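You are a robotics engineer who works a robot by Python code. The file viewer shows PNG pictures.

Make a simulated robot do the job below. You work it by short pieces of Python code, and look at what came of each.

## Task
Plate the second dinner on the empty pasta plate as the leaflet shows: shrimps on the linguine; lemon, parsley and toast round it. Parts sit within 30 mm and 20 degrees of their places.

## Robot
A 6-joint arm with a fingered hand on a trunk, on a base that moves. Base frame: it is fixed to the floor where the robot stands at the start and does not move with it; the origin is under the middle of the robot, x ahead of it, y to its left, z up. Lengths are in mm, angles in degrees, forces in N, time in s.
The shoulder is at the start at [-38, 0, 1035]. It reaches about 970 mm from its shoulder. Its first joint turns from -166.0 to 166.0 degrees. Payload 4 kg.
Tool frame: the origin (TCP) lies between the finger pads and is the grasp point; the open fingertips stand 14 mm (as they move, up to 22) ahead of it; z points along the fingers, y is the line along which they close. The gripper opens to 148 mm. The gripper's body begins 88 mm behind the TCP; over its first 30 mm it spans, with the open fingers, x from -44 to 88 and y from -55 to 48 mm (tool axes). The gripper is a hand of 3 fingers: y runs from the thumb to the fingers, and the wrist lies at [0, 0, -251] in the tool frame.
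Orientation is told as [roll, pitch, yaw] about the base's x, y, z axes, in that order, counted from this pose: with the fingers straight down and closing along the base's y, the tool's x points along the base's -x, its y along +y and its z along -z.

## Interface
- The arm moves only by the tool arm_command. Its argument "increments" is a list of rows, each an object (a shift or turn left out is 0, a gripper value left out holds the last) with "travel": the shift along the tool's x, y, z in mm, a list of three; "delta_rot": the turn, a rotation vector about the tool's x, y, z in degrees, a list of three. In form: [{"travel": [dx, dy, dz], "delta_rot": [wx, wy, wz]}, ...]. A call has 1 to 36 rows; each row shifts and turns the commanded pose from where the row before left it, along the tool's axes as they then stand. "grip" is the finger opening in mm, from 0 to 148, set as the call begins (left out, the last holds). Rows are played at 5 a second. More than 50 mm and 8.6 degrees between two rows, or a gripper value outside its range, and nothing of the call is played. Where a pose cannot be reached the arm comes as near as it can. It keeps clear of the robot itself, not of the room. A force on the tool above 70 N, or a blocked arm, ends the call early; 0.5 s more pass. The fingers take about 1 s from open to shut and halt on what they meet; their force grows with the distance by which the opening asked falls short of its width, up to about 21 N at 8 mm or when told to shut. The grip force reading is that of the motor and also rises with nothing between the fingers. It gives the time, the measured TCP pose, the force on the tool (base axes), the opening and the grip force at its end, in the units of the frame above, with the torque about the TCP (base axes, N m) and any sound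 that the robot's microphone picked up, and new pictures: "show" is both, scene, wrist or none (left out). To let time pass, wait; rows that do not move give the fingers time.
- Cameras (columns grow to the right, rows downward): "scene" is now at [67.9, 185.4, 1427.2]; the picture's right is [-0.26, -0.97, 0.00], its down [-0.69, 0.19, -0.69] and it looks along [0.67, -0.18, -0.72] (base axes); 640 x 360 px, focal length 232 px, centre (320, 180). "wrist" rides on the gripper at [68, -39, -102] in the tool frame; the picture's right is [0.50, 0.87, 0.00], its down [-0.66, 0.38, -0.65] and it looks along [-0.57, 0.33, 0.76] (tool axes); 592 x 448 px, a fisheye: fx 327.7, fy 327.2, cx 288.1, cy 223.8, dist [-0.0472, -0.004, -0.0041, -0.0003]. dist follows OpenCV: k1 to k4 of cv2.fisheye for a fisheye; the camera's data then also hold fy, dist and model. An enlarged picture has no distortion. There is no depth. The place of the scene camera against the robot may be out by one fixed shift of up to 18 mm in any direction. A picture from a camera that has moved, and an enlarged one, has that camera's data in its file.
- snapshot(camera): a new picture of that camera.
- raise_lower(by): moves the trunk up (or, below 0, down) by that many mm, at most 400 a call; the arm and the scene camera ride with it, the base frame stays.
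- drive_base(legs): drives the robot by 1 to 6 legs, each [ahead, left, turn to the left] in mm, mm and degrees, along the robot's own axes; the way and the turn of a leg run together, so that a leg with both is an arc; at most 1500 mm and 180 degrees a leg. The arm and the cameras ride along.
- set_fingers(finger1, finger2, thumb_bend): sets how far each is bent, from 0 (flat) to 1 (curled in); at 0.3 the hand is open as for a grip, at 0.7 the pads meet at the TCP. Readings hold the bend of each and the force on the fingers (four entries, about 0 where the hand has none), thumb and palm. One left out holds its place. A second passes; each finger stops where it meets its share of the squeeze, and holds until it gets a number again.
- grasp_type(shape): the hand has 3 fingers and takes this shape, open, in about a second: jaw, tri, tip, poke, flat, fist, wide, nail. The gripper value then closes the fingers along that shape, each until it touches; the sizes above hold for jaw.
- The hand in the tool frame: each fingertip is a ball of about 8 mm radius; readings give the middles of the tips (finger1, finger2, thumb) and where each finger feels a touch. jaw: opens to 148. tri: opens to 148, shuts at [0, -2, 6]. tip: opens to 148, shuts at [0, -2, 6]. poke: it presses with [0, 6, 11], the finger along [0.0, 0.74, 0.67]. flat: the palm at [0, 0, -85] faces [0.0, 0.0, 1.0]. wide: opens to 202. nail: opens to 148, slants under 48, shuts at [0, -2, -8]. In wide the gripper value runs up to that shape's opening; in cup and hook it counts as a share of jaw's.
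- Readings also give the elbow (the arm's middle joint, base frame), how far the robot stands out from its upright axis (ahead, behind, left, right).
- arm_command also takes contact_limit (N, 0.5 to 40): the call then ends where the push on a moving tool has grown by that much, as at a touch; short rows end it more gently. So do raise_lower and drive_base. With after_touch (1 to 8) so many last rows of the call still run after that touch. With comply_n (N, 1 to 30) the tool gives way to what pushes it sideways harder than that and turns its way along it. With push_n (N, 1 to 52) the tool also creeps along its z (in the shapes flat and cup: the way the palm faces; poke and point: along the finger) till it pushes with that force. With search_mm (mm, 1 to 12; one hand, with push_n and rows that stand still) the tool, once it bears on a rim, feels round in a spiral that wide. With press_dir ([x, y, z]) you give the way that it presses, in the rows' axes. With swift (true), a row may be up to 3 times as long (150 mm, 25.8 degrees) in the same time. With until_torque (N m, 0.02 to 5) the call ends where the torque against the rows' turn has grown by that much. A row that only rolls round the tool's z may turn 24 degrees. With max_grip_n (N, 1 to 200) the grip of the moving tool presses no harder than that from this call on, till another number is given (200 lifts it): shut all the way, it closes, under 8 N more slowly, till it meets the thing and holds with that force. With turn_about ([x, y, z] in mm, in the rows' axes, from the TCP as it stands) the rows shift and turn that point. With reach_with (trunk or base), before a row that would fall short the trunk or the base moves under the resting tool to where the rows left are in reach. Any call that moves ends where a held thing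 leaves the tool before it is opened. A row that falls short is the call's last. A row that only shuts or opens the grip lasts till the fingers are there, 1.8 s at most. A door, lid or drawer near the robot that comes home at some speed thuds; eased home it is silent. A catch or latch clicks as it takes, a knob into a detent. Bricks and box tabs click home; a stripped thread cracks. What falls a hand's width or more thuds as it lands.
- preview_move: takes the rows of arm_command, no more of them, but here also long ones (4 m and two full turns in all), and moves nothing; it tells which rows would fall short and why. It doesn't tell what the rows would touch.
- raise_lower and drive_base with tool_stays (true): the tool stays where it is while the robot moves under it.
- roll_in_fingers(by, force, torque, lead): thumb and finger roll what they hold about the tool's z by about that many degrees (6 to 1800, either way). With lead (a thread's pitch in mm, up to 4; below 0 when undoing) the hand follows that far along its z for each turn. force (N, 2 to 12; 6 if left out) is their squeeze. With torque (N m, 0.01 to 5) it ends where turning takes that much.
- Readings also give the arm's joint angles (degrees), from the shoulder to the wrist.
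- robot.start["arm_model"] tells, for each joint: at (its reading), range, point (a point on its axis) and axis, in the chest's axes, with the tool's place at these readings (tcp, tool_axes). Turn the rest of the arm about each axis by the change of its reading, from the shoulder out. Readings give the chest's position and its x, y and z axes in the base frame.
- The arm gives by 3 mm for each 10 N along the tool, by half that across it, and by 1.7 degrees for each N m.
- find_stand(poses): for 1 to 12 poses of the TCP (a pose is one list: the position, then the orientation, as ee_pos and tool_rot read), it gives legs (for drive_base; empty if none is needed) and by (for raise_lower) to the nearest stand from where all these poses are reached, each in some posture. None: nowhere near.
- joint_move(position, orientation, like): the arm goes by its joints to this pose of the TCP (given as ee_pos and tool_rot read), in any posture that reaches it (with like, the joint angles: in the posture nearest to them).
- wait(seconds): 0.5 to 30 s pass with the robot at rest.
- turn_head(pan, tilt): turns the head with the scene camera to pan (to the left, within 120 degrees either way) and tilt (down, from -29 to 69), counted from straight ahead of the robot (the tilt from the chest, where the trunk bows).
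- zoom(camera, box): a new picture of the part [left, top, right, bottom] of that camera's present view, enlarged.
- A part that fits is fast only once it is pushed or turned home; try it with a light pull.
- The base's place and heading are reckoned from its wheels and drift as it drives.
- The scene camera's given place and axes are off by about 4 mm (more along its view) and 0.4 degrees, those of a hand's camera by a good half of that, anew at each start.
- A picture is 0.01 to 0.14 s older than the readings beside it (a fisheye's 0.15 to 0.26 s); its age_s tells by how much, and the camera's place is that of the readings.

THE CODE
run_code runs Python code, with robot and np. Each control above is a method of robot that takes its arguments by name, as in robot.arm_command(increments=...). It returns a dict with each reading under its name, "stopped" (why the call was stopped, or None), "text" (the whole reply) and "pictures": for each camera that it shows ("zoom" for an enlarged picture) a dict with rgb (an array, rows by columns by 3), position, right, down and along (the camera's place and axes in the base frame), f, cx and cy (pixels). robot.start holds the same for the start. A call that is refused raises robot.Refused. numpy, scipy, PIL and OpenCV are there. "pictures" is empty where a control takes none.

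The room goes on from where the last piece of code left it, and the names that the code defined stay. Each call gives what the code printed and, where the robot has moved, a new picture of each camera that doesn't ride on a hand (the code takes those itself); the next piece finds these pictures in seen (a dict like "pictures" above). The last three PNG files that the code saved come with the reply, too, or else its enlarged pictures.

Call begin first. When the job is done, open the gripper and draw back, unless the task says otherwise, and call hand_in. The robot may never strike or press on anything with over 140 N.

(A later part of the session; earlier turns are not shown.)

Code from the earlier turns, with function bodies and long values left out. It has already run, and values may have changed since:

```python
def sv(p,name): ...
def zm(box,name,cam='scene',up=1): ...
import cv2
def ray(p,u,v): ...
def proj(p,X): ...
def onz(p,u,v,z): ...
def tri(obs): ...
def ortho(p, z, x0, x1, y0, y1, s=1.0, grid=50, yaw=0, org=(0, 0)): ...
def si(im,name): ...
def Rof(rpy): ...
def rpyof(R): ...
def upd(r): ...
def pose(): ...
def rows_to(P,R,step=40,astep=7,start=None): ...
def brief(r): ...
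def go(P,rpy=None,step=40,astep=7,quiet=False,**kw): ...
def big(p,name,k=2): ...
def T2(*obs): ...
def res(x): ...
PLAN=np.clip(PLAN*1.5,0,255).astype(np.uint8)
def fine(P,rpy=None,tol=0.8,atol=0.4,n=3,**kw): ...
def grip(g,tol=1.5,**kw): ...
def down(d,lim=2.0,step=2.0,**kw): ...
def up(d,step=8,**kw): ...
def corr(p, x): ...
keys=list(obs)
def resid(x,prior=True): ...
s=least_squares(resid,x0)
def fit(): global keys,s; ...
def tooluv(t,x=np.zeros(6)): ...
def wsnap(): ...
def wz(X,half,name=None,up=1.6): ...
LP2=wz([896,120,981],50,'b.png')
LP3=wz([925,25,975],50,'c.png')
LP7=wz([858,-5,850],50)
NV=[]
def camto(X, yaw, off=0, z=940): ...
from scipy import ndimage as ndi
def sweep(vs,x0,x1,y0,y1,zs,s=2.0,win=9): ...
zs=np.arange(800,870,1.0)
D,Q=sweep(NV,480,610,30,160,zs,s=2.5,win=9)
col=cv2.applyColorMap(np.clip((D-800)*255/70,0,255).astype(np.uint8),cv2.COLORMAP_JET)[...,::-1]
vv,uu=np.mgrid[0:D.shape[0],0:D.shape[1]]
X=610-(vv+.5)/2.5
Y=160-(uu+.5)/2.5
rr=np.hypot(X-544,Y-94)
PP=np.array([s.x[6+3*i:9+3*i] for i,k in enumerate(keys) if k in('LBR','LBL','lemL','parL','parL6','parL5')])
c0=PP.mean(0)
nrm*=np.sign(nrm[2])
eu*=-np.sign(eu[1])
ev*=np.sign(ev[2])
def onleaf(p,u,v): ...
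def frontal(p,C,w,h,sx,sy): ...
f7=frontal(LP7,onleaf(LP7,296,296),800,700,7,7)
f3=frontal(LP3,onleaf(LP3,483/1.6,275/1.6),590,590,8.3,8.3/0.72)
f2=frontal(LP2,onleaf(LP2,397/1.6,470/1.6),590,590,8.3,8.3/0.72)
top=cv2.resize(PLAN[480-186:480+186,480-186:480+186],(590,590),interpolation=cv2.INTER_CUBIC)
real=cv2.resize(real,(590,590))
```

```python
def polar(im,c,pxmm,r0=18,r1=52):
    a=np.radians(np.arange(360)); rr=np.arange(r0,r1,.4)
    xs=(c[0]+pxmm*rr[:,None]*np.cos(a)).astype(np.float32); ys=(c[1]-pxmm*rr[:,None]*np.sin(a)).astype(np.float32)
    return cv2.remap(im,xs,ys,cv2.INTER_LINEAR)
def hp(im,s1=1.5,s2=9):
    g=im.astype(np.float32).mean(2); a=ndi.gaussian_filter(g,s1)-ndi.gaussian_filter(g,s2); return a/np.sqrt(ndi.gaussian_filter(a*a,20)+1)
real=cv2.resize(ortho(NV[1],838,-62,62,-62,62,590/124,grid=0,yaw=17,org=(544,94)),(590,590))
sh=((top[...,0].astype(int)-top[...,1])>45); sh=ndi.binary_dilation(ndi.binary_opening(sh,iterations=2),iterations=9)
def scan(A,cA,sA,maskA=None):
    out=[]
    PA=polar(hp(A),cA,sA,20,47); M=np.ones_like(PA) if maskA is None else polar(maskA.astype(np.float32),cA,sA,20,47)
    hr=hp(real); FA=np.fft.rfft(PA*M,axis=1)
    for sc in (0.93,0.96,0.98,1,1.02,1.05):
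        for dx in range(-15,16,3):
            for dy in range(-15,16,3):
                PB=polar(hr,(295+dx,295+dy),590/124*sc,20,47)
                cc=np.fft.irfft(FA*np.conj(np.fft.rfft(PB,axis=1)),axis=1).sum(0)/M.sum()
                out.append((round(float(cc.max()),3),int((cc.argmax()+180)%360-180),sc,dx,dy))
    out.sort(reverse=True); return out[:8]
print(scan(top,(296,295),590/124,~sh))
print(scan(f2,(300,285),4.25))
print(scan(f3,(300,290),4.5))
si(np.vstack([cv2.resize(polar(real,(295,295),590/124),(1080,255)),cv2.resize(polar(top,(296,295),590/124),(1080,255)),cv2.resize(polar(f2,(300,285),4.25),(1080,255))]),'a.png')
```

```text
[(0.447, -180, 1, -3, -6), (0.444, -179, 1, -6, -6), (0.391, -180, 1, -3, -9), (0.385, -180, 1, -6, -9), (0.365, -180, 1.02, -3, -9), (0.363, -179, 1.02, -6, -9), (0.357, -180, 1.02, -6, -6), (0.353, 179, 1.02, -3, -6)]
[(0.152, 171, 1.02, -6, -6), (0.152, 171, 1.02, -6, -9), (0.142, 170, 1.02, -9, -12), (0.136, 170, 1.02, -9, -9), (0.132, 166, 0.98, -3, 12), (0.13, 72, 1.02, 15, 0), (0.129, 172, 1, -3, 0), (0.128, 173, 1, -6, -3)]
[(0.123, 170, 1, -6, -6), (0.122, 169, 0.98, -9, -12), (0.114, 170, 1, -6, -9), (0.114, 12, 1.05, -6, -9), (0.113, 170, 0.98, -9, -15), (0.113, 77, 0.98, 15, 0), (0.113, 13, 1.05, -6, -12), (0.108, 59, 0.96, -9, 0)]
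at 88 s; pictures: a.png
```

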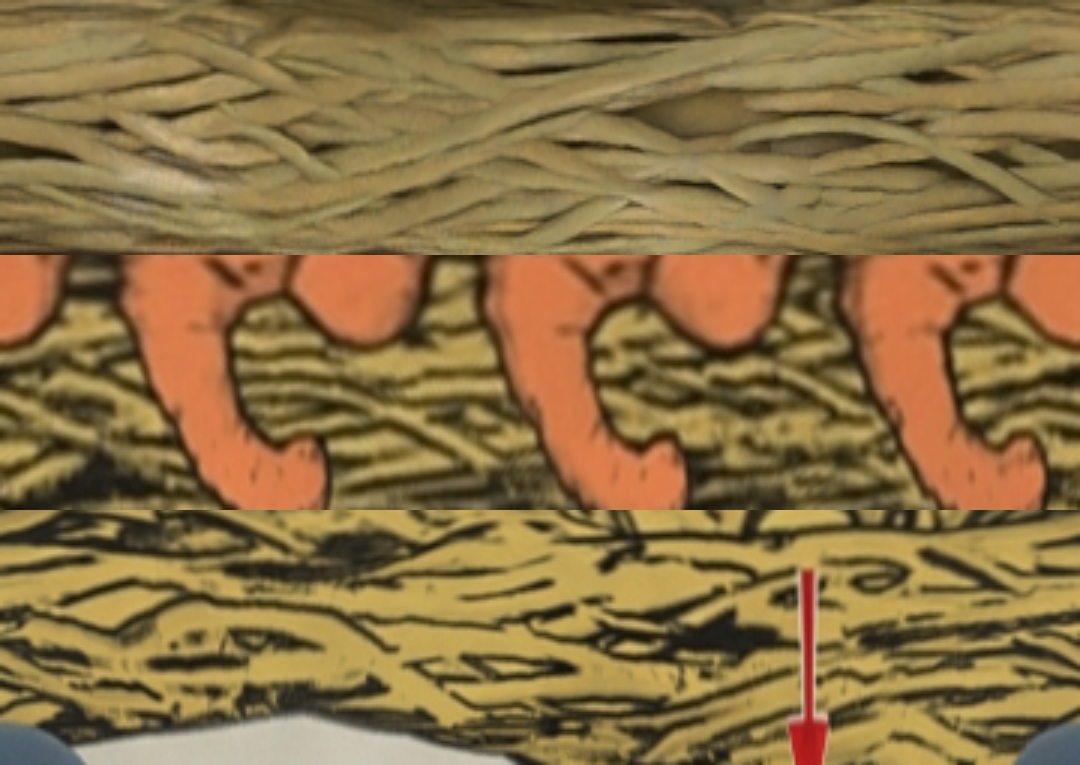

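```python
r=go([545,95,950],[0,0,47])
for sh_ in ('jaw','tri','tip','nail'):
    r=upd(robot.grasp_type(shape=sh_)); print(sh_,r['opening'],r['fingertips'])
    for g in (130,100,70,45,25,12):
        for i in range(3):
            r=upd(robot.arm_command(increments=[{}],grip=g))
            if abs(r['opening']-g)<1.5: break
        print('  ',g,i,r['time'],r['opening'],r['fingertips'],r['bend'])
    if sh_ in('tip','nail'): big(wsnap(),'%s.png'%sh_,1.5)
```

```text
t 89.1 pos [544.5, 95.2, 950.5] rot [-0.1, 0.0, 46.7] F [-0.3, 0.1, 0.0] open 147.1 gf 0.1 ff [0.1, 0.0, 0.1, 0.0, 0.1, 0.1] J [-2.1, -3.4, 0.0, 124.4, -0.7, 48.3, -117.2] stop None
jaw 147.1 [[70.0, 40.1, 6.8], [-70.7, 40.4, 6.6], [0.3, -82.0, 6.0]]
   130 1 91.5 129.1 [[62.5, 37.6, 6.4], [-63.1, 35.9, 5.8], [-0.3, -73.2, 6.0]] [0.35, 0.35, 0.35]
   100 0 92.8 99.1 [[50.0, 29.4, 6.3], [-49.7, 29.5, 5.8], [-0.5, -58.6, 6.2]] [0.43, 0.43, 0.44]
   70 0 94.1 68.9 [[37.1, 21.0, 5.4], [-36.9, 21.1, 5.9], [0.1, -43.0, 6.0]] [0.51, 0.51, 0.51]
   45 0 95.4 45.9 [[25.7, 15.5, 5.6], [-25.7, 15.6, 6.0], [0.9, -30.5, 5.3]] [0.58, 0.58, 0.57]
   25 0 96.7 24.9 [[14.8, 8.6, 4.9], [-13.7, 8.0, 3.5], [0.0, -19.9, 5.5]] [0.66, 0.66, 0.63]
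   12 0 97.8 11.4 [[11.1, 6.1, 5.9], [-10.8, 6.9, 4.8], [0.2, -14.4, 5.9]] [0.67, 0.68, 0.67]
tri 142.2 [[70.4, 40.3, 7.0], [-70.2, 40.1, 6.0], [0.0, -81.7, 6.4]]
   130 2 100.7 128.5 [[62.1, 35.8, 6.0], [-62.3, 35.6, 6.0], [0.2, -73.5, 5.1]] [0.35, 0.35, 0.36]
   100 0 102.0 99.1 [[48.9, 28.1, 5.4], [-49.0, 28.6, 6.2], [-0.7, -58.2, 5.6]] [0.44, 0.44, 0.44]
   70 2 103.6 68.7 [[36.2, 20.5, 6.1], [-37.2, 20.7, 5.9], [0.2, -41.6, 6.4]] [0.51, 0.51, 0.52]
   45 1 105.1 44.7 [[25.9, 15.1, 6.0], [-26.5, 15.2, 5.9], [0.4, -31.0, 5.9]] [0.58, 0.58, 0.58]
   25 0 106.2 24.4 [[18.2, 10.0, 6.0], [-17.4, 9.7, 5.4], [0.0, -21.1, 5.6]] [0.63, 0.64, 0.63]
   12 0 107.1 12.2 [[10.1, 6.1, 4.9], [-10.5, 5.9, 5.3], [0.3, -13.0, 6.2]] [0.69, 0.68, 0.67]
tip 138.6 [[71.0, 40.2, 6.5], [-70.0, 39.8, 6.6], [0.2, -81.4, 5.6]]
   130 0 109.4 128.8 [[62.7, 36.2, 5.3], [-62.5, 36.0, 7.2], [0.1, -72.6, 6.5]] [0.35, 0.35, 0.36]
   100 0 110.8 99.3 [[50.8, 29.0, 5.7], [-49.7, 29.7, 6.3], [0.3, -58.4, 6.3]] [0.43, 0.43, 0.44]
   70 0 112.1 68.9 [[37.2, 21.3, 6.1], [-35.9, 21.0, 5.8], [-0.3, -42.1, 6.4]] [0.51, 0.52, 0.51]
   45 0 113.2 44.0 [[25.3, 15.9, 4.6], [-25.0, 15.7, 5.8], [-0.1, -29.1, 5.6]] [0.59, 0.59, 0.58]
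   25 1 114.8 24.5 [[17.2, 10.0, 5.6], [-18.5, 10.2, 5.6], [0.7, -19.8, 5.8]] [0.63, 0.63, 0.63]
   12 0 115.9 10.6 [[10.1, 7.2, 5.4], [-10.9, 7.1, 5.8], [0.3, -14.3, 6.4]] [0.67, 0.67, 0.67]
nail 140.8 [[69.7, 39.4, 7.1], [-69.7, 40.2, 6.5], [0.1, -80.8, 6.3]]
   130 2 119.3 127.6 [[62.7, 36.0, 6.4], [-63.2, 35.8, 6.0], [0.3, -73.4, 6.8]] [0.35, 0.35, 0.36]
   100 1 120.7 99.8 [[50.0, 28.9, 5.9], [-49.9, 28.7, 6.4], [0.5, -57.5, 6.4]] [0.43, 0.43, 0.44]
   70 0 121.8 70.0 [[35.0, 20.1, 5.2], [-34.6, 20.2, 5.2], [0.5, -40.6, 4.9]] [0.53, 0.53, 0.51]
   45 0 123.1 46.0 [[23.7, 13.6, -9.0], [-23.6, 13.9, -8.2], [0.1, -30.5, -7.7]] [0.64, 0.64, 0.51]
   25 0 124.4 24.1 [[16.7, 9.8, -8.0], [-16.2, 9.8, -8.2], [0.0, -21.4, -8.4]] [0.69, 0.69, 0.57]
   12 0 125.5 12.8 [[11.5, 6.8, -9.3], [-12.4, 6.8, -9.1], [0.1, -13.9, -8.9]] [0.72, 0.72, 0.6]
at 126 s; pictures: scene, tip.png, nail.png
```

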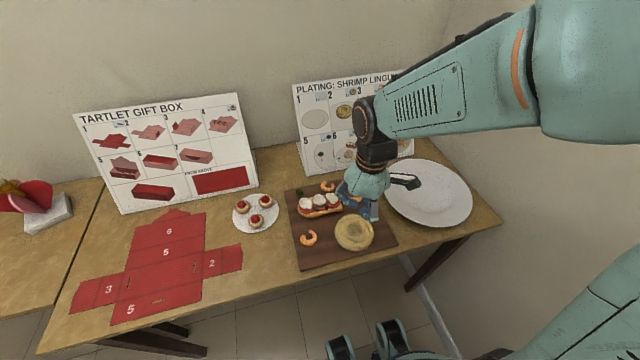

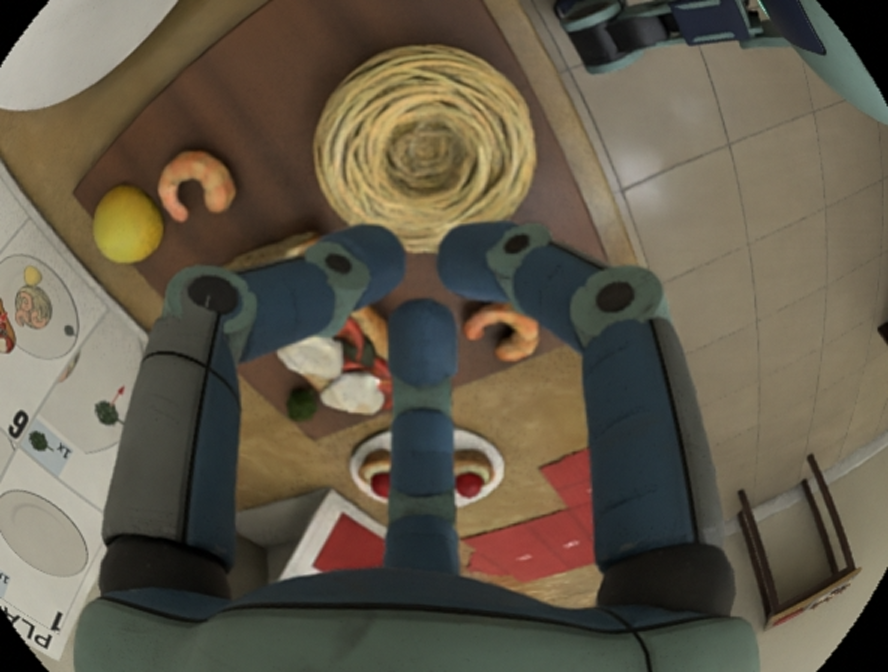

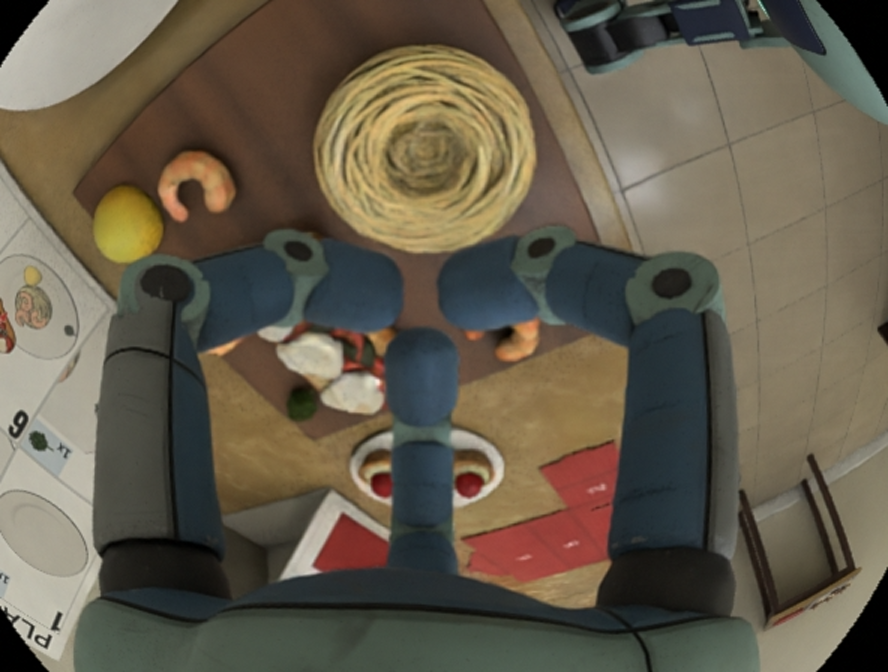

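```python
r=upd(robot.grasp_type(shape='tri')); r=grip(138)
r=fine([545,95,880],[0,0,47])
w=wsnap()
def overlay(w,pts,name,k=2,rad=None):
    im=cv2.resize(w['rgb'],None,fx=k,fy=k,interpolation=cv2.INTER_CUBIC)
    for P in pts:
        uv=(proj(w,P)+.5)*k
        for u,v in uv: cv2.circle(im,(int(u),int(v)),2,(255,0,0),-1)
    si(im,name)
def circ(c,rad,z,n=48):
    a=np.linspace(0,2*np.pi,n,endpoint=False); return np.c_[c[0]+rad*np.cos(a),c[1]+rad*np.sin(a),np.full(n,z)]
overlay(w,[circ((545,95),55,826),circ((545,95),20,837)],'a.png')
```

```text
t 128.4 pos [544.4, 95.5, 950.7] rot [-0.2, -0.1, 46.8] F [-0.5, 0.6, -0.2] open 137.0 gf 0.1 ff [0.0, 0.0, 0.0, 0.1, 0.1, 0.0] J [-2.2, -3.4, 0.0, 124.4, -0.7, 48.4, -117.2] stop None
[[65.9, 37.7, 6.5], [-66.3, 38.4, 5.8], [-0.2, -76.6, 5.2]] None
t 130.6 pos [545.6, 96.4, 880.1] rot [0.0, -0.6, 46.9] F [0.0, -0.7, -1.1] open 137.1 gf 0.0 ff [0.0, 0.0, 0.0, 0.0, 0.1, 0.1] J [-2.1, 4.1, 0.0, 129.2, -0.2, 35.6, -117.6] stop None
at 131 s; pictures: scene, a.png
```

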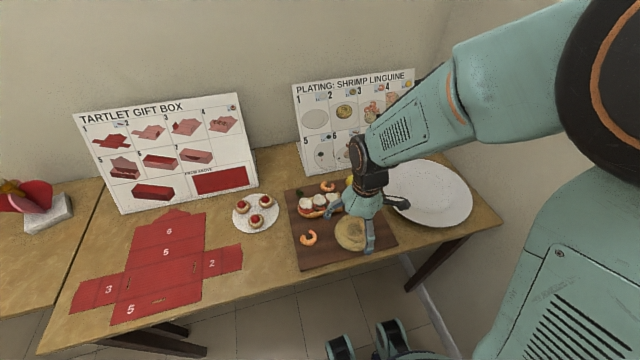

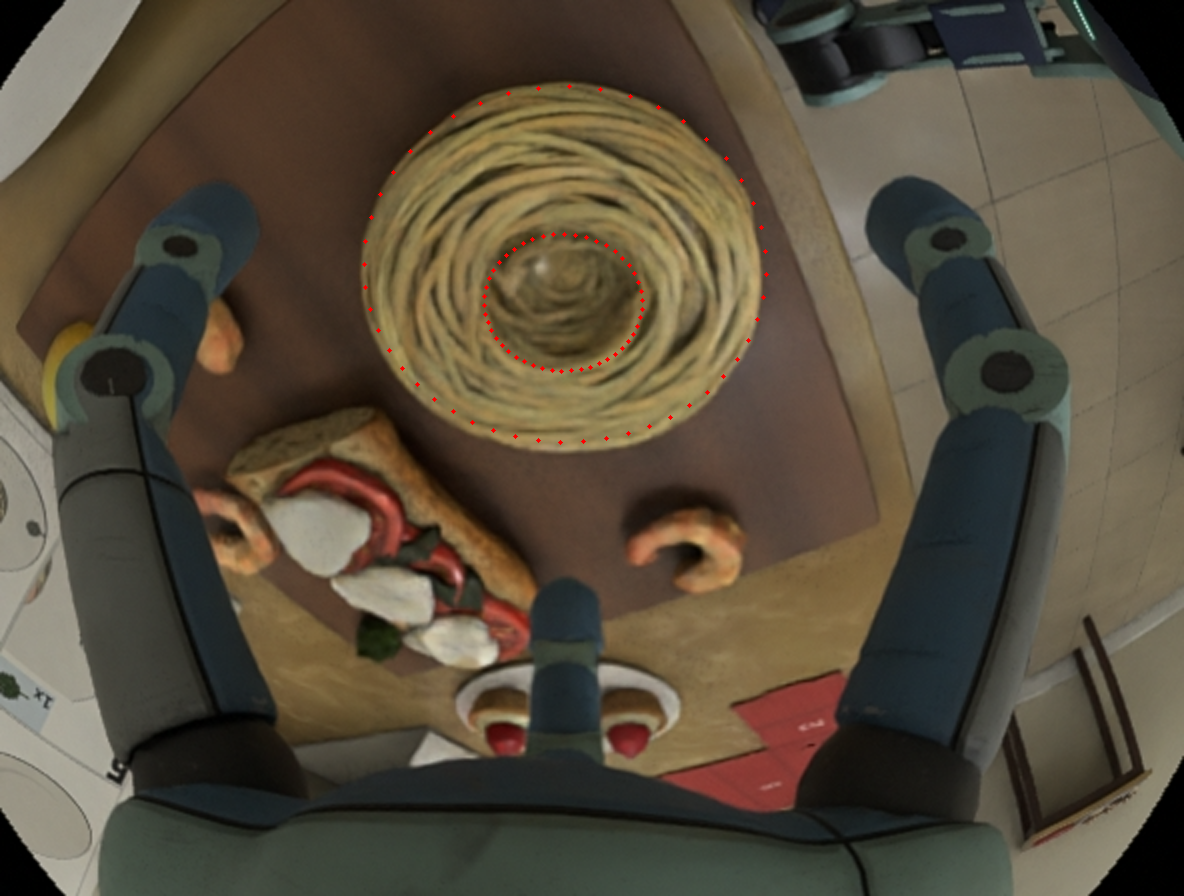

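```python
r=go([545,95.5,833],[0,0,47],step=5,contact_limit=3)
F0=upd(robot.wait(seconds=1))['mean force']; print(F0)
def shut(n,g=0):
    for i in range(6):
        r=upd(robot.arm_command(increments=[{}],grip=g,max_grip_n=n))
        print('  ',r['time'],r['opening'],r['grasp_force'],r['finger forces'],r['contact_force'],r['stopped'])
        ff=r['finger forces']
        if (ff[0]>.6 and ff[1]>.6 and ff[4]>.6) or r['opening']<1: break
    print(r['fingertips'],r.get('touch')); return r
if not r['stopped']:
    r=shut(8)
    big(wsnap(),'a.png')
```

```text
t 133.5 pos [544.9, 96.0, 831.2] rot [0.1, 0.1, 46.8] F [0.4, -0.6, -0.8] open 137.1 gf 0.0 ff [0.1, 0.0, 0.1, 0.0, 0.0, 0.0] J [-2.3, 10.8, 0.0, 130.4, -1.0, 28.4, -116.7] stop None
[0.25, -0.17, 0.08]
   136.6 101.0 7.6 [6.6, 5.6, 0.0, 0.0, 5.5, 0.0] [-0.2, -0.4, 0.4] None
[[48.7, 28.2, 6.3], [-51.2, 30.0, 6.5], [0.9, -61.1, 5.9]] [[45.7, 23.6, 6.4], [-47.1, 26.3, 7.3], [-1.1, -55.6, 7.1]]
at 137 s; pictures: scene, a.png
```

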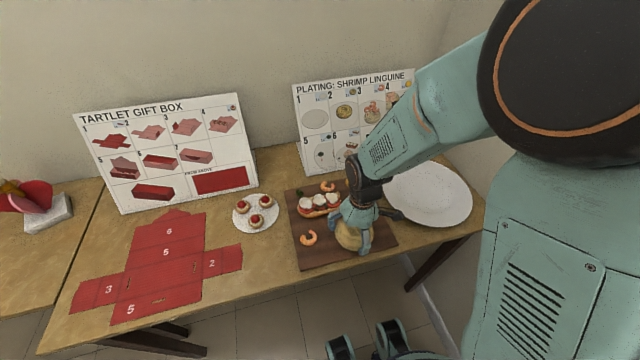

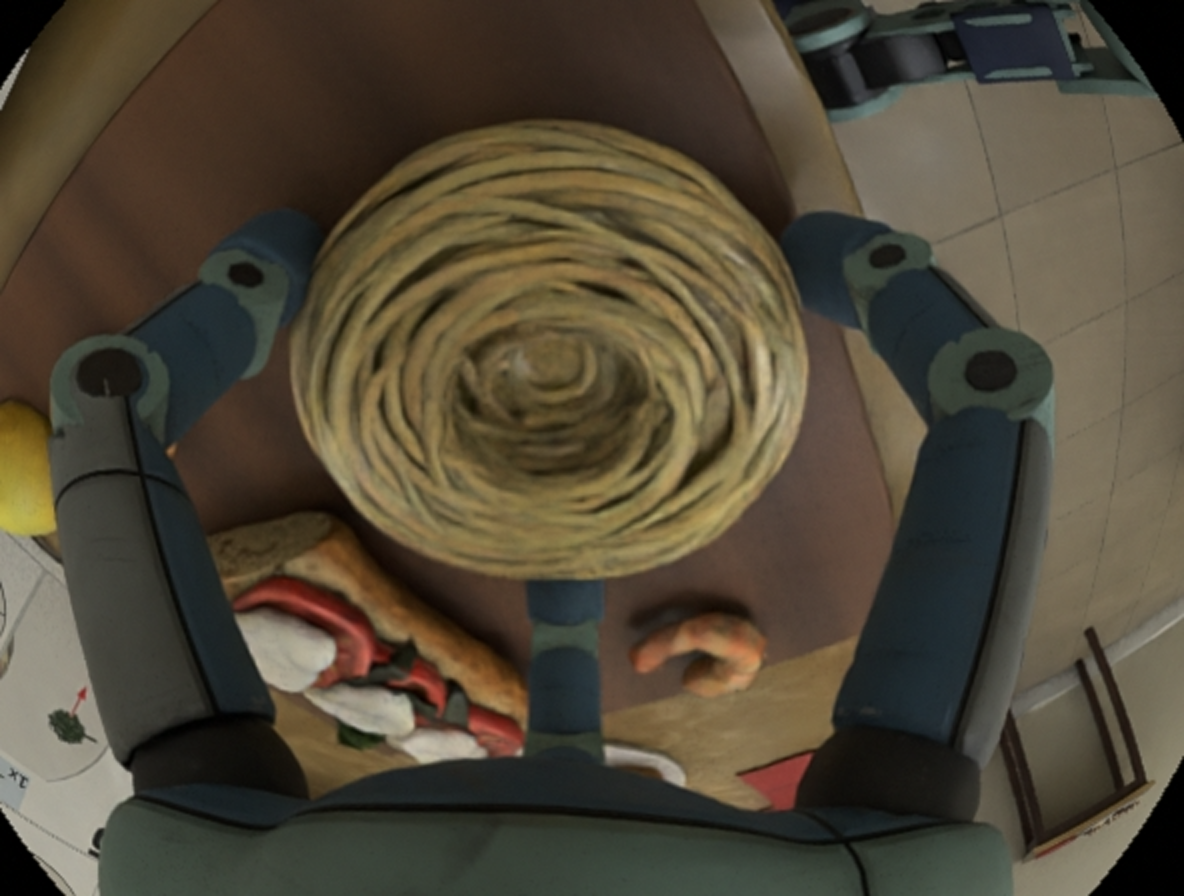

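```python
r=up(20,step=4); r=upd(robot.wait(seconds=1)); print(r['mean force'],r['finger forces'],r['opening'])
r=up(70,step=12); r=upd(robot.wait(seconds=1)); print(r['mean force'],r['finger forces'],r['opening'],r['touch'])
big(wsnap(),'a.png')
```

```text
t 138.4 pos [544.7, 96.4, 851.9] rot [0.0, 0.2, 46.9] F [0.1, 0.6, -1.9] open 100.1 gf 7.7 ff [6.1, 5.7, 0.1, 0.0, 5.6, 0.0] J [-2.3, 8.1, 0.0, 129.8, -0.9, 31.7, -116.8] stop None
[0.04, -0.09, -1.28] [6.0, 5.8, 0.0, 0.0, 6.1, 0.0] 100.0
t 141.0 pos [543.6, 95.6, 923.1] rot [0.0, 0.2, 46.9] F [-0.3, 0.3, -1.0] open 99.4 gf 8.0 ff [6.3, 6.0, 0.0, 0.0, 6.6, 0.1] J [-2.3, -0.6, 0.0, 126.3, -0.7, 43.8, -117.0] stop None
[0.09, 0.19, -1.24] [6.3, 5.9, 0.0, 0.0, 6.6, 0.0] 99.4 [[44.8, 22.5, 7.5], [-47.1, 25.1, 7.1], [-1.3, -56.0, 6.7]]
at 143 s; pictures: scene, a.png
```

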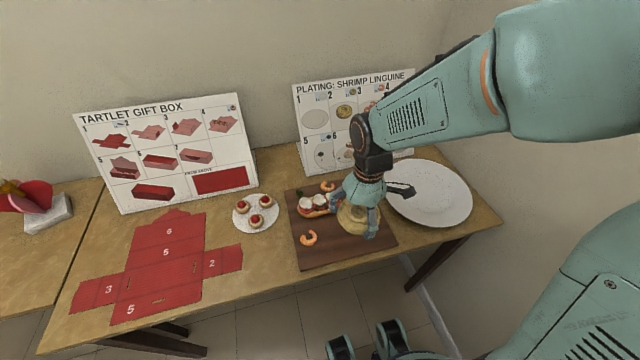

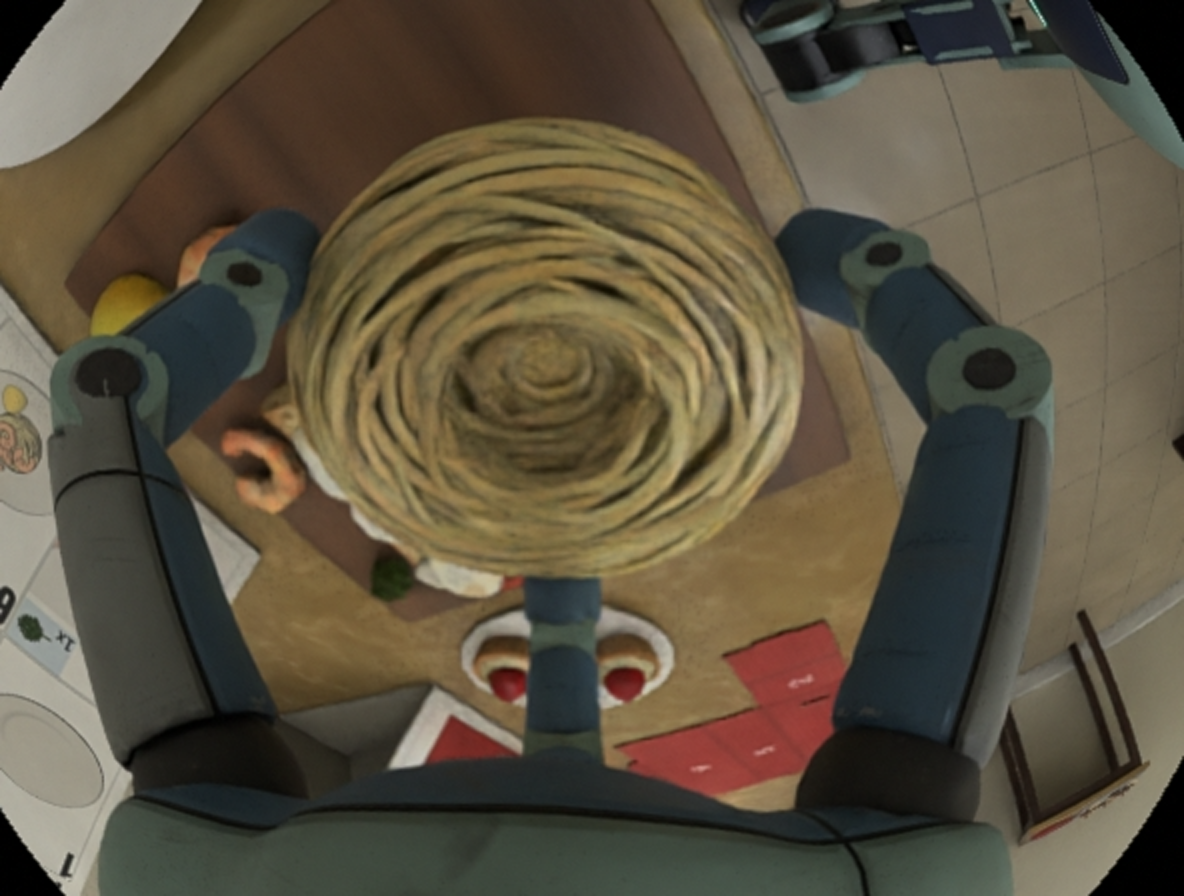

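```python
r=go([620,-20,925],[0,0,-43],step=15,astep=6)
r=go([708,-149,925],[0,0,-133],step=15,astep=6)
r=fine([708,-149,880],[0,0,-133],step=10)
w=wsnap(); WN=w
p,R=pose()
overlay(w,[circ((708.5,-150),140,820,90)],'a.png')
```

```text
t 146.1 pos [620.7, -18.2, 925.1] rot [0.0, -0.3, -42.9] F [0.3, 0.2, -0.7] open 99.5 gf 8.5 ff [5.3, 5.8, 0.1, 0.0, 6.4, 0.0] J [17.4, 6.5, 0.0, 116.2, 4.0, 47.1, -50.0] stop None
t 149.6 pos [707.3, -150.9, 923.2] rot [0.0, 0.0, -133.0] F [0.2, 0.5, -0.9] open 99.2 gf 8.0 ff [5.6, 6.0, 0.1, 0.1, 6.6, 0.0] J [32.9, 21.0, 0.0, 94.8, 7.0, 55.5, 23.6] stop None
t 152.7 pos [707.4, -148.4, 880.0] rot [0.1, 0.0, -132.9] F [-0.1, -0.4, -1.1] open 99.3 gf 7.6 ff [5.3, 6.0, 0.1, 0.0, 7.2, 0.1] J [32.2, 24.4, 0.0, 97.1, 7.4, 49.7, 23.3] stop None
at 153 s; pictures: scene, a.png
```

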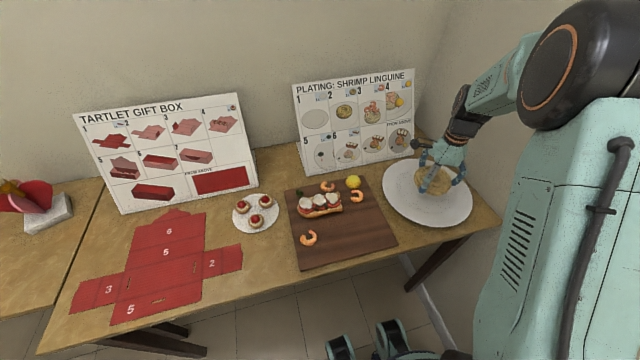

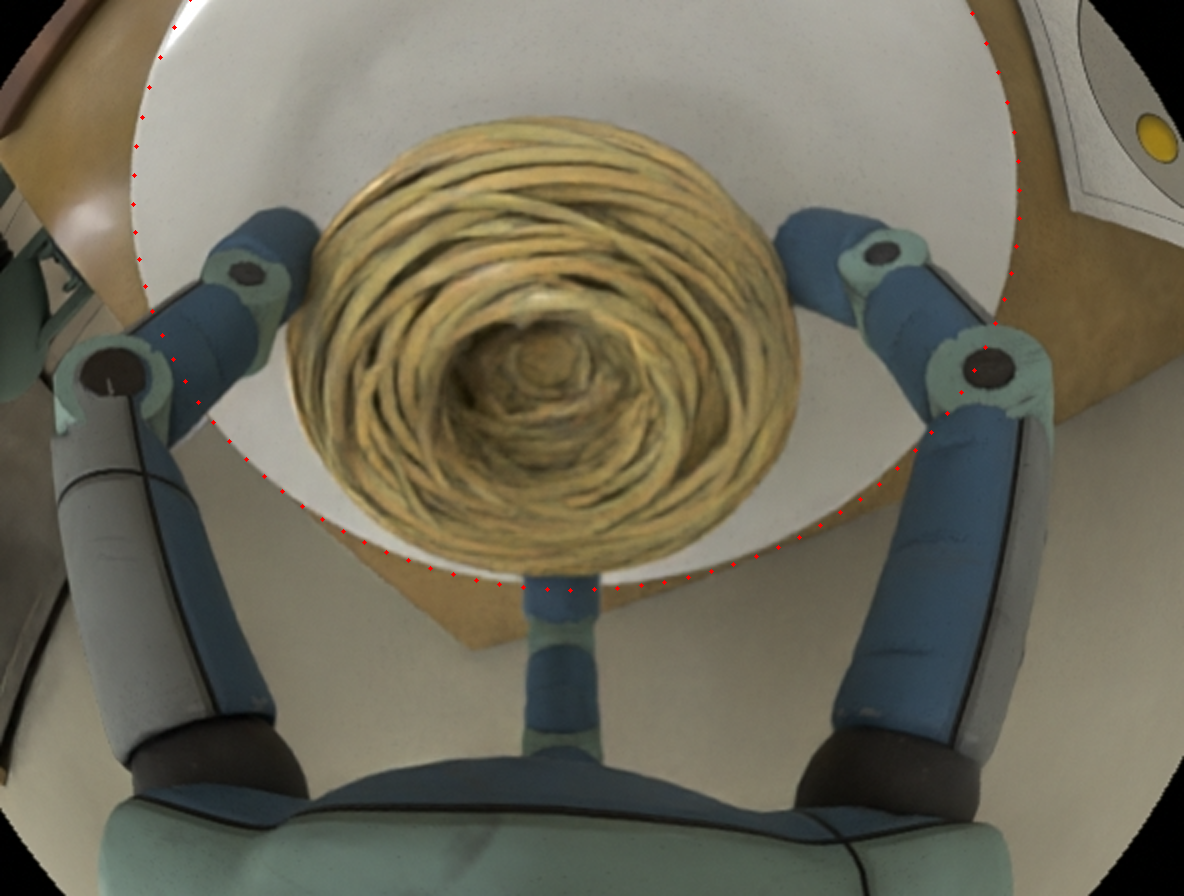

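```python
r=go([710.5,-149,838],[0,0,-133],step=7)
r=down(22,lim=2.5,step=1.5)
r=upd(robot.wait(seconds=1)); print(r['ee_pos'],r['mean force'],r['finger forces'],r['opening'],r['touch'])
```

```text
t 155.0 pos [711.4, -150.0, 835.9] rot [0.0, -0.1, -132.9] F [0.2, -0.1, -1.3] open 99.4 gf 7.8 ff [5.0, 6.2, 0.0, 0.0, 7.3, 0.0] J [31.8, 28.7, 0.0, 97.8, 7.9, 44.7, 22.9] stop None
t 157.3 pos [708.9, -149.1, 827.7] rot [0.0, -0.1, -132.9] F [0.1, 0.0, -1.7] open 98.9 gf 7.9 ff [4.7, 6.7, 0.1, 0.0, 7.6, 0.0] J [31.7, 29.5, 0.0, 98.1, 8.1, 43.7, 22.8] stop stopped in row 9: the force on the tool changed by as much as was asked; the commanded pose now lies on the row's line, as far along as the tool got
[708.9, -149.1, 827.7] [0.15, 0.02, -0.88] [4.7, 6.4, 0.0, 0.0, 7.5, 0.0] 98.8 [[43.4, 23.6, 7.2], [-47.7, 23.3, 8.0], [-0.9, -56.3, 6.6]]
at 158 s; pictures: scene
```

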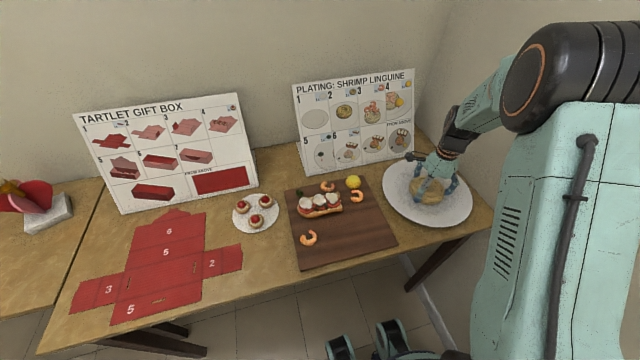

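```python
def settle(target=0.3,maxmm=5,dz=1.0):
    for i in range(int(maxmm/dz)):
        p,R=pose()
        r=upd(robot.arm_command(increments=[{'travel':[float(x) for x in R.T@np.array([0,0,-dz])]},{},{},{},{},{}]))
        print('  ',r['ee_pos'],r['mean force'],r['finger forces'],r['opening'])
        if r['mean force'][2]>target: break
    return r
r=settle()
if r['mean force'][2]>-0.3:
    r=upd(robot.arm_command(increments=[{}],grip=108)); brief(r)
    r=upd(robot.arm_command(increments=[{}],grip=120)); brief(r)
    r=up(16,step=4); r=up(90,step=15)
    big(wsnap(),'a.png')
```

```text
[708.9, -149.1, 827.6] [0.05, 0.1, -0.19] [4.9, 6.5, 0.0, 0.0, 7.7, 0.0] 98.8
   [709.0, -148.7, 827.5] [0.13, -1.62, 2.68] [4.9, 7.0, 0.1, 0.0, 7.2, 0.1] 99.3
t 162.8 pos [708.9, -148.7, 827.7] rot [0.0, 0.0, -132.8] F [0.5, 0.7, 0.1] open 108.1 gf 0.1 ff [0.0, 0.0, 0.0, 0.1, 0.4, 0.1] J [31.6, 29.5, 0.0, 98.1, 8.0, 43.6, 22.9] stop None
t 163.6 pos [709.0, -148.8, 827.7] rot [0.0, 0.0, -132.8] F [-0.4, -0.6, 0.4] open 118.7 gf 0.1 ff [0.0, 0.0, 0.0, 0.1, 0.0, 0.0] J [31.6, 29.5, 0.0, 98.1, 8.0, 43.6, 22.9] stop None
t 164.7 pos [709.6, -148.9, 841.6] rot [0.1, 0.0, -132.9] F [0.2, -0.1, 0.2] open 118.7 gf 0.1 ff [0.1, 0.0, 0.0, 0.1, 0.0, 0.1] J [31.7, 28.1, 0.0, 97.8, 7.8, 45.2, 23.1] stop None
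t 166.3 pos [710.3, -148.4, 932.9] rot [0.1, 0.1, -132.9] F [0.0, -0.5, -0.1] open 118.7 gf 0.1 ff [0.0, 0.0, 0.0, 0.0, 0.0, 0.0] J [32.7, 20.6, 0.0, 93.8, 6.8, 56.8, 24.0] stop None
at 167 s; pictures: scene, a.png
```

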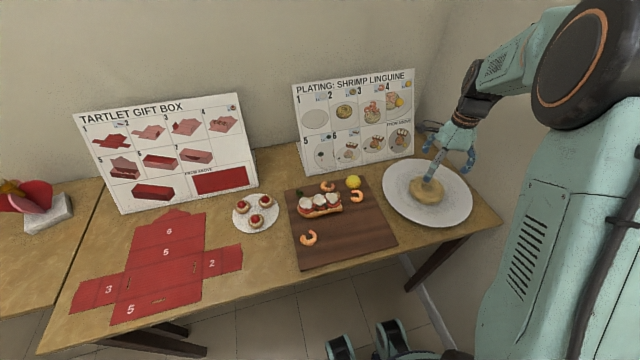

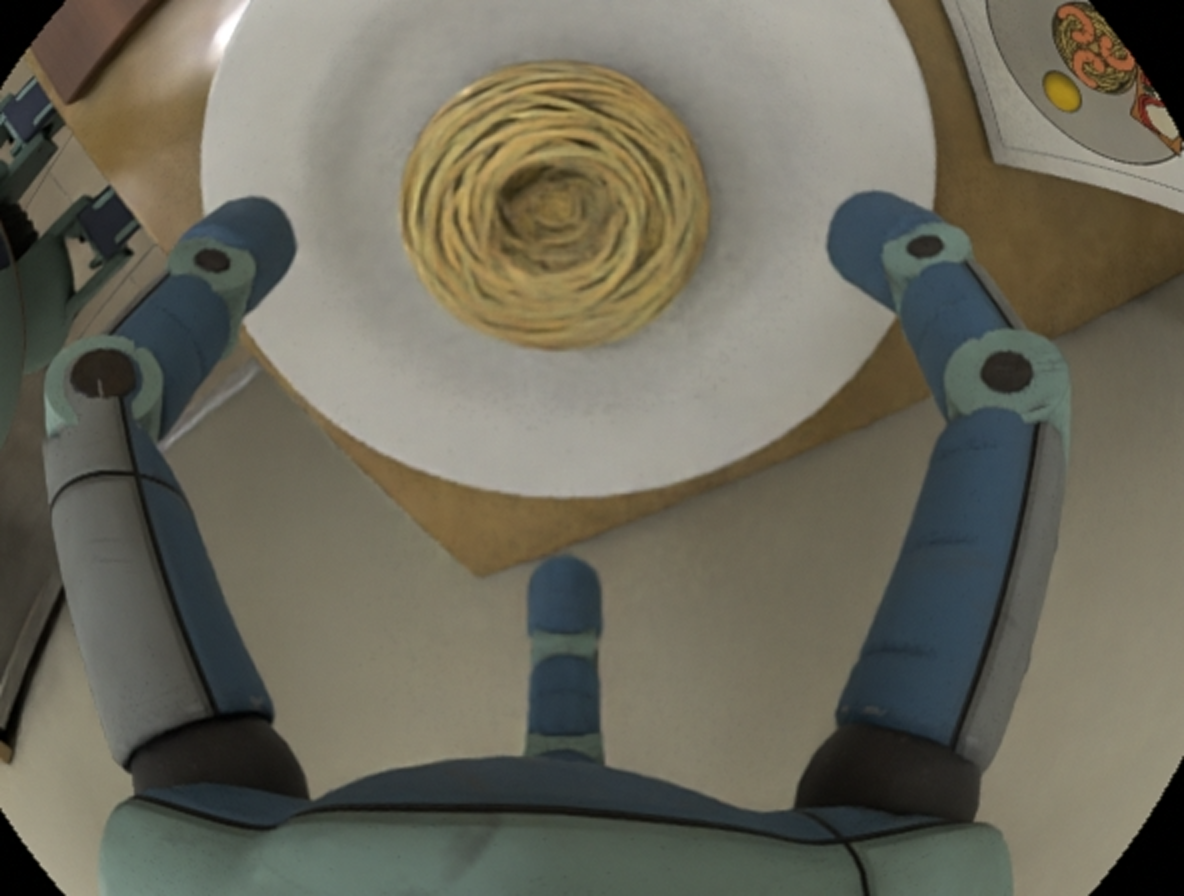

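```python
r=grip(148)
r=go([700,-140,990],[0,0,-73])
r=go([690,-150,1000],[0,0,-13]); PV=wsnap()
PC=np.array([708.5,-149.0])
def tv(p,z,c,half,s,grid=0): return ortho(p,z,-half,half,-half,half,s,grid=grid,yaw=17,org=tuple(c))
im=tv(PV,833,PC,160,3); cv2.circle(im,(480,480),165,(255,0,0),1)
im2=tv(PV,820,PC,160,3); cv2.circle(im2,(480,480),420,(255,0,0),1)
si(cv2.resize(np.hstack([im,im2]),None,fx=.7,fy=.7,interpolation=cv2.INTER_AREA),'a.png')
SV={}
r=go([640,60,990],[0,0,-13])
for nm,X in (('A',[680,80]),('B',[718,175]),('C',[530,228])):
    r=go(camto(X,-13,45,930),[0,0,-13]); SV[nm]=wz([X[0],X[1],818],70)
si(np.hstack([cv2.resize(SV[k]['rgb'],(480,480)) for k in 'ABC']),'b.png')
si(np.hstack([ortho(SV[k],818,X[0]-45,X[0]+45,X[1]-45,X[1]+45,5,grid=10) for k,X in (('A',[680,80]),('B',[718,175]),('C',[530,228]))]),'c.png')
```

```text
t 167.8 pos [710.2, -149.4, 932.2] rot [0.0, 0.0, -132.9] F [0.6, -0.4, -0.2] open 147.5 gf 0.1 ff [0.0, 0.0, 0.0, 0.0, 0.0, 0.0] J [32.7, 20.7, 0.0, 93.7, 6.8, 56.8, 24.0] stop None
[[71.2, 41.5, 5.4], [-71.1, 41.3, 6.5], [0.4, -82.1, 6.6]] None
t 170.0 pos [699.1, -140.0, 989.6] rot [0.0, 0.1, -72.8] F [-0.1, -0.7, -0.7] open 147.7 gf 0.0 ff [0.0, 0.0, 0.1, 0.0, 0.0, 0.1] J [32.8, 15.3, 0.0, 92.1, 6.4, 63.8, -35.4] stop None
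t 172.2 pos [690.2, -150.9, 1002.0] rot [0.0, -0.1, -12.8] F [-0.4, 0.0, 0.5] open 147.7 gf 0.0 ff [0.0, 0.0, 0.1, 0.0, 0.1, 0.1] J [34.3, 13.9, 0.0, 92.5, 6.5, 64.8, -96.7] stop None
t 174.4 pos [641.2, 58.5, 990.6] rot [-0.3, -0.1, -13.0] F [0.0, -0.4, -0.2] open 147.7 gf 0.0 ff [0.1, 0.0, 0.0, 0.0, 0.1, 0.2] J [6.8, 4.9, 0.0, 105.6, 1.1, 58.9, -67.2] stop None
t 175.4 pos [712.9, 91.8, 926.2] rot [0.2, 0.3, -13.0] F [-0.7, 0.6, 0.8] open 147.7 gf 0.2 ff [0.1, 0.0, 0.1, 0.1, 0.0, 0.0] J [4.7, 19.9, 0.0, 93.6, 1.4, 56.2, -65.3] stop None
t 176.5 pos [749.9, 184.9, 931.8] rot [0.1, -0.2, -13.1] F [0.1, -0.3, 0.6] open 147.7 gf 0.1 ff [0.0, 0.1, 0.1, 0.0, 0.0, 0.0] J [-3.9, 28.3, 0.0, 77.7, -0.9, 63.2, -55.6] stop None
t 178.0 pos [567.6, 236.6, 929.4] rot [0.0, -0.2, -13.1] F [0.0, -0.1, 0.1] open 147.7 gf 0.0 ff [0.0, 0.0, 0.0, 0.0, 0.0, 0.1] J [-19.7, 10.0, 0.0, 110.2, -4.9, 49.7, -37.3] stop None
at 178 s; pictures: scene, a.png, b.png, c.png
```

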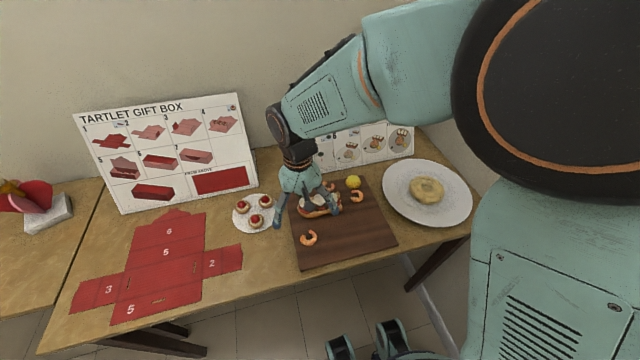

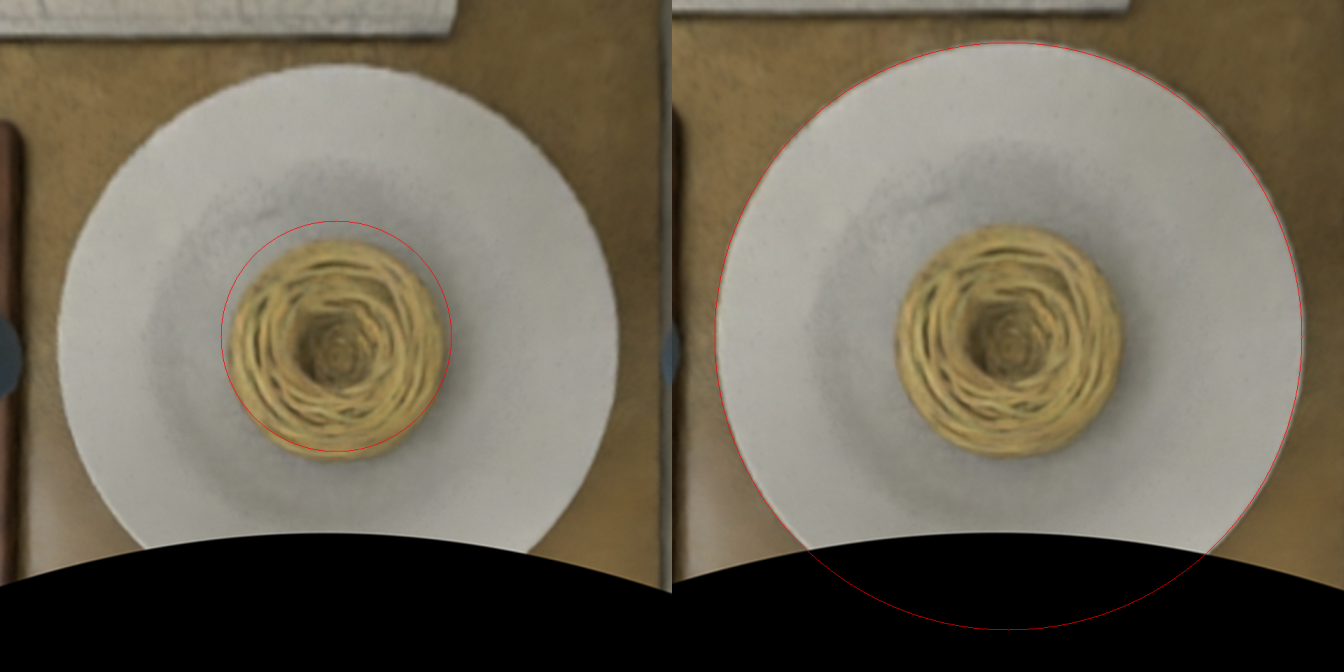

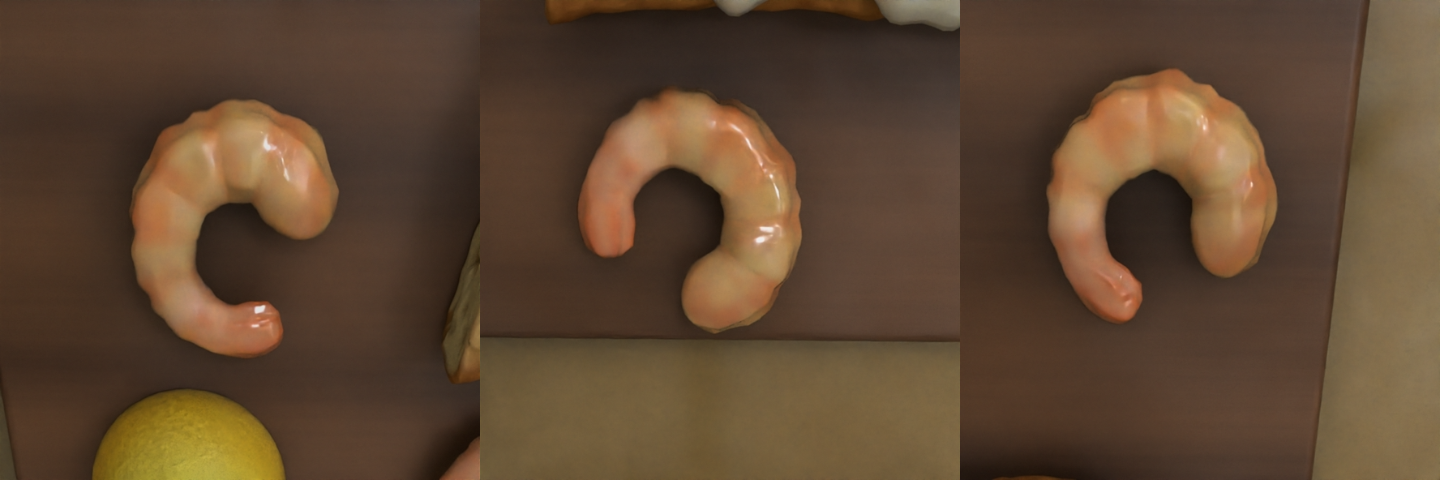

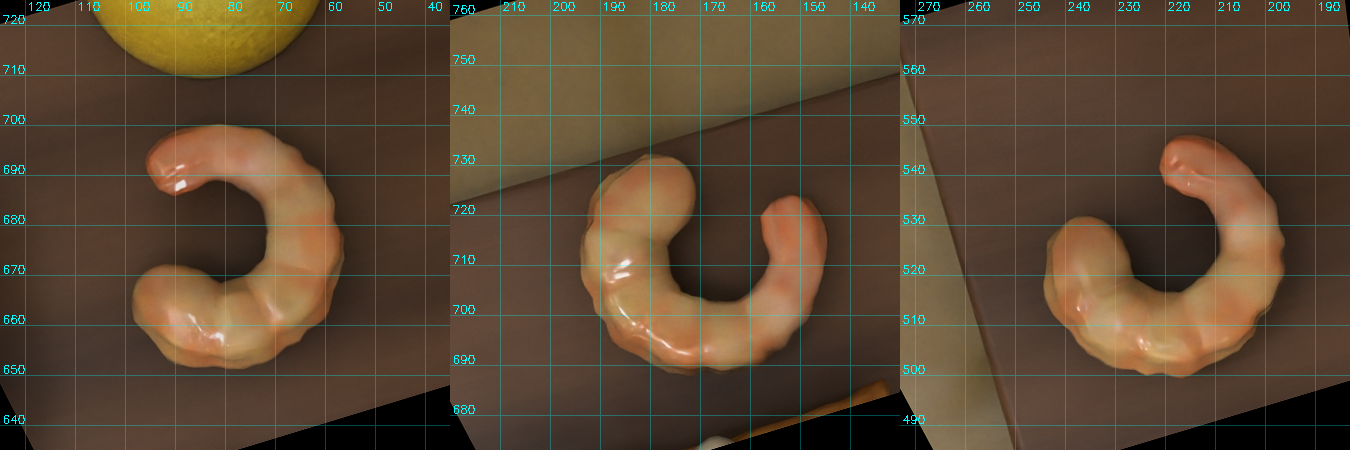

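```python
r=go([600,150,960],[0,0,-13])
r=upd(robot.grasp_type(shape='tip')); r=upd(robot.arm_command(increments=[{}],grip=148,max_grip_n=8))
BV=[]
for P,yaw in (([720,150,960],-13),([630,110,960],-13),([690,200,960],-80),([670,110,960],60)):
    r=go(P,[0,0,yaw]); BV.append(wz([680,165,820],165))
si(np.vstack([np.hstack([cv2.resize(q['rgb'],(592,592)) for q in BV[:2]]),np.hstack([cv2.resize(q['rgb'],(592,592)) for q in BV[2:]])]),'a.png')
r=go([600,150,960],[0,0,0])
r=grip(56); FW=wsnap(); FWr=r; big(FW,'b.png')
```

```text
t 178.9 pos [598.0, 152.7, 962.1] rot [0.2, 0.2, -13.0] F [-0.4, -0.2, -0.2] open 147.7 gf 0.1 ff [0.1, 0.0, 0.0, 0.0, 0.1, 0.0] J [-7.3, 5.0, 0.0, 110.7, -1.4, 53.7, -51.9] stop None
t 181.3 pos [720.7, 150.2, 958.8] rot [0.0, 0.3, -13.0] F [0.4, 0.0, 1.1] open 147.7 gf 0.1 ff [0.0, 0.1, 0.1, 0.0, 0.1, 0.0] J [-1.4, 21.1, 0.0, 85.4, -0.1, 63.2, -58.5] stop None
t 182.4 pos [628.4, 110.1, 957.7] rot [0.3, -0.5, -13.1] F [0.2, 0.0, -0.8] open 147.7 gf 0.0 ff [0.0, 0.0, 0.0, 0.0, 0.1, 0.0] J [-0.2, 6.8, 0.0, 108.5, 0.0, 53.6, -59.7] stop None
t 184.9 pos [690.2, 200.9, 960.8] rot [-0.3, -0.3, -80.1] F [0.3, -0.4, 0.0] open 147.7 gf 0.1 ff [0.0, 0.0, 0.0, 0.0, 0.1, 0.0] J [-8.2, 19.8, 0.0, 87.6, -1.9, 62.5, 16.2] stop None
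t 189.5 pos [671.6, 109.7, 959.7] rot [-0.1, -0.1, 60.4] F [0.5, 0.6, -0.4] open 147.7 gf 0.1 ff [0.0, 0.0, 0.0, 0.1, 0.0, 0.0] J [1.5, 12.3, 0.0, 99.8, 0.2, 57.1, -135.0] stop None
t 191.8 pos [600.9, 147.9, 960.1] rot [0.1, 0.1, -0.4] F [-0.2, -0.4, 0.1] open 147.7 gf 0.0 ff [0.0, 0.0, 0.0, 0.1, 0.0, 0.0] J [-6.7, 5.3, 0.0, 110.4, -1.4, 53.9, -65.2] stop None
t 193.8 pos [600.8, 147.9, 959.8] rot [0.1, 0.2, -0.3] F [-0.2, -0.2, 0.1] open 54.6 gf 0.0 ff [0.0, 0.1, 0.0, 0.0, 0.0, 0.0] J [-6.7, 5.4, 0.0, 110.4, -1.3, 53.9, -65.4] stop None
[[29.8, 17.4, 5.6], [-30.9, 18.2, 6.2], [0.0, -36.8, 5.9]] None
at 194 s; pictures: scene, a.png, b.png
```

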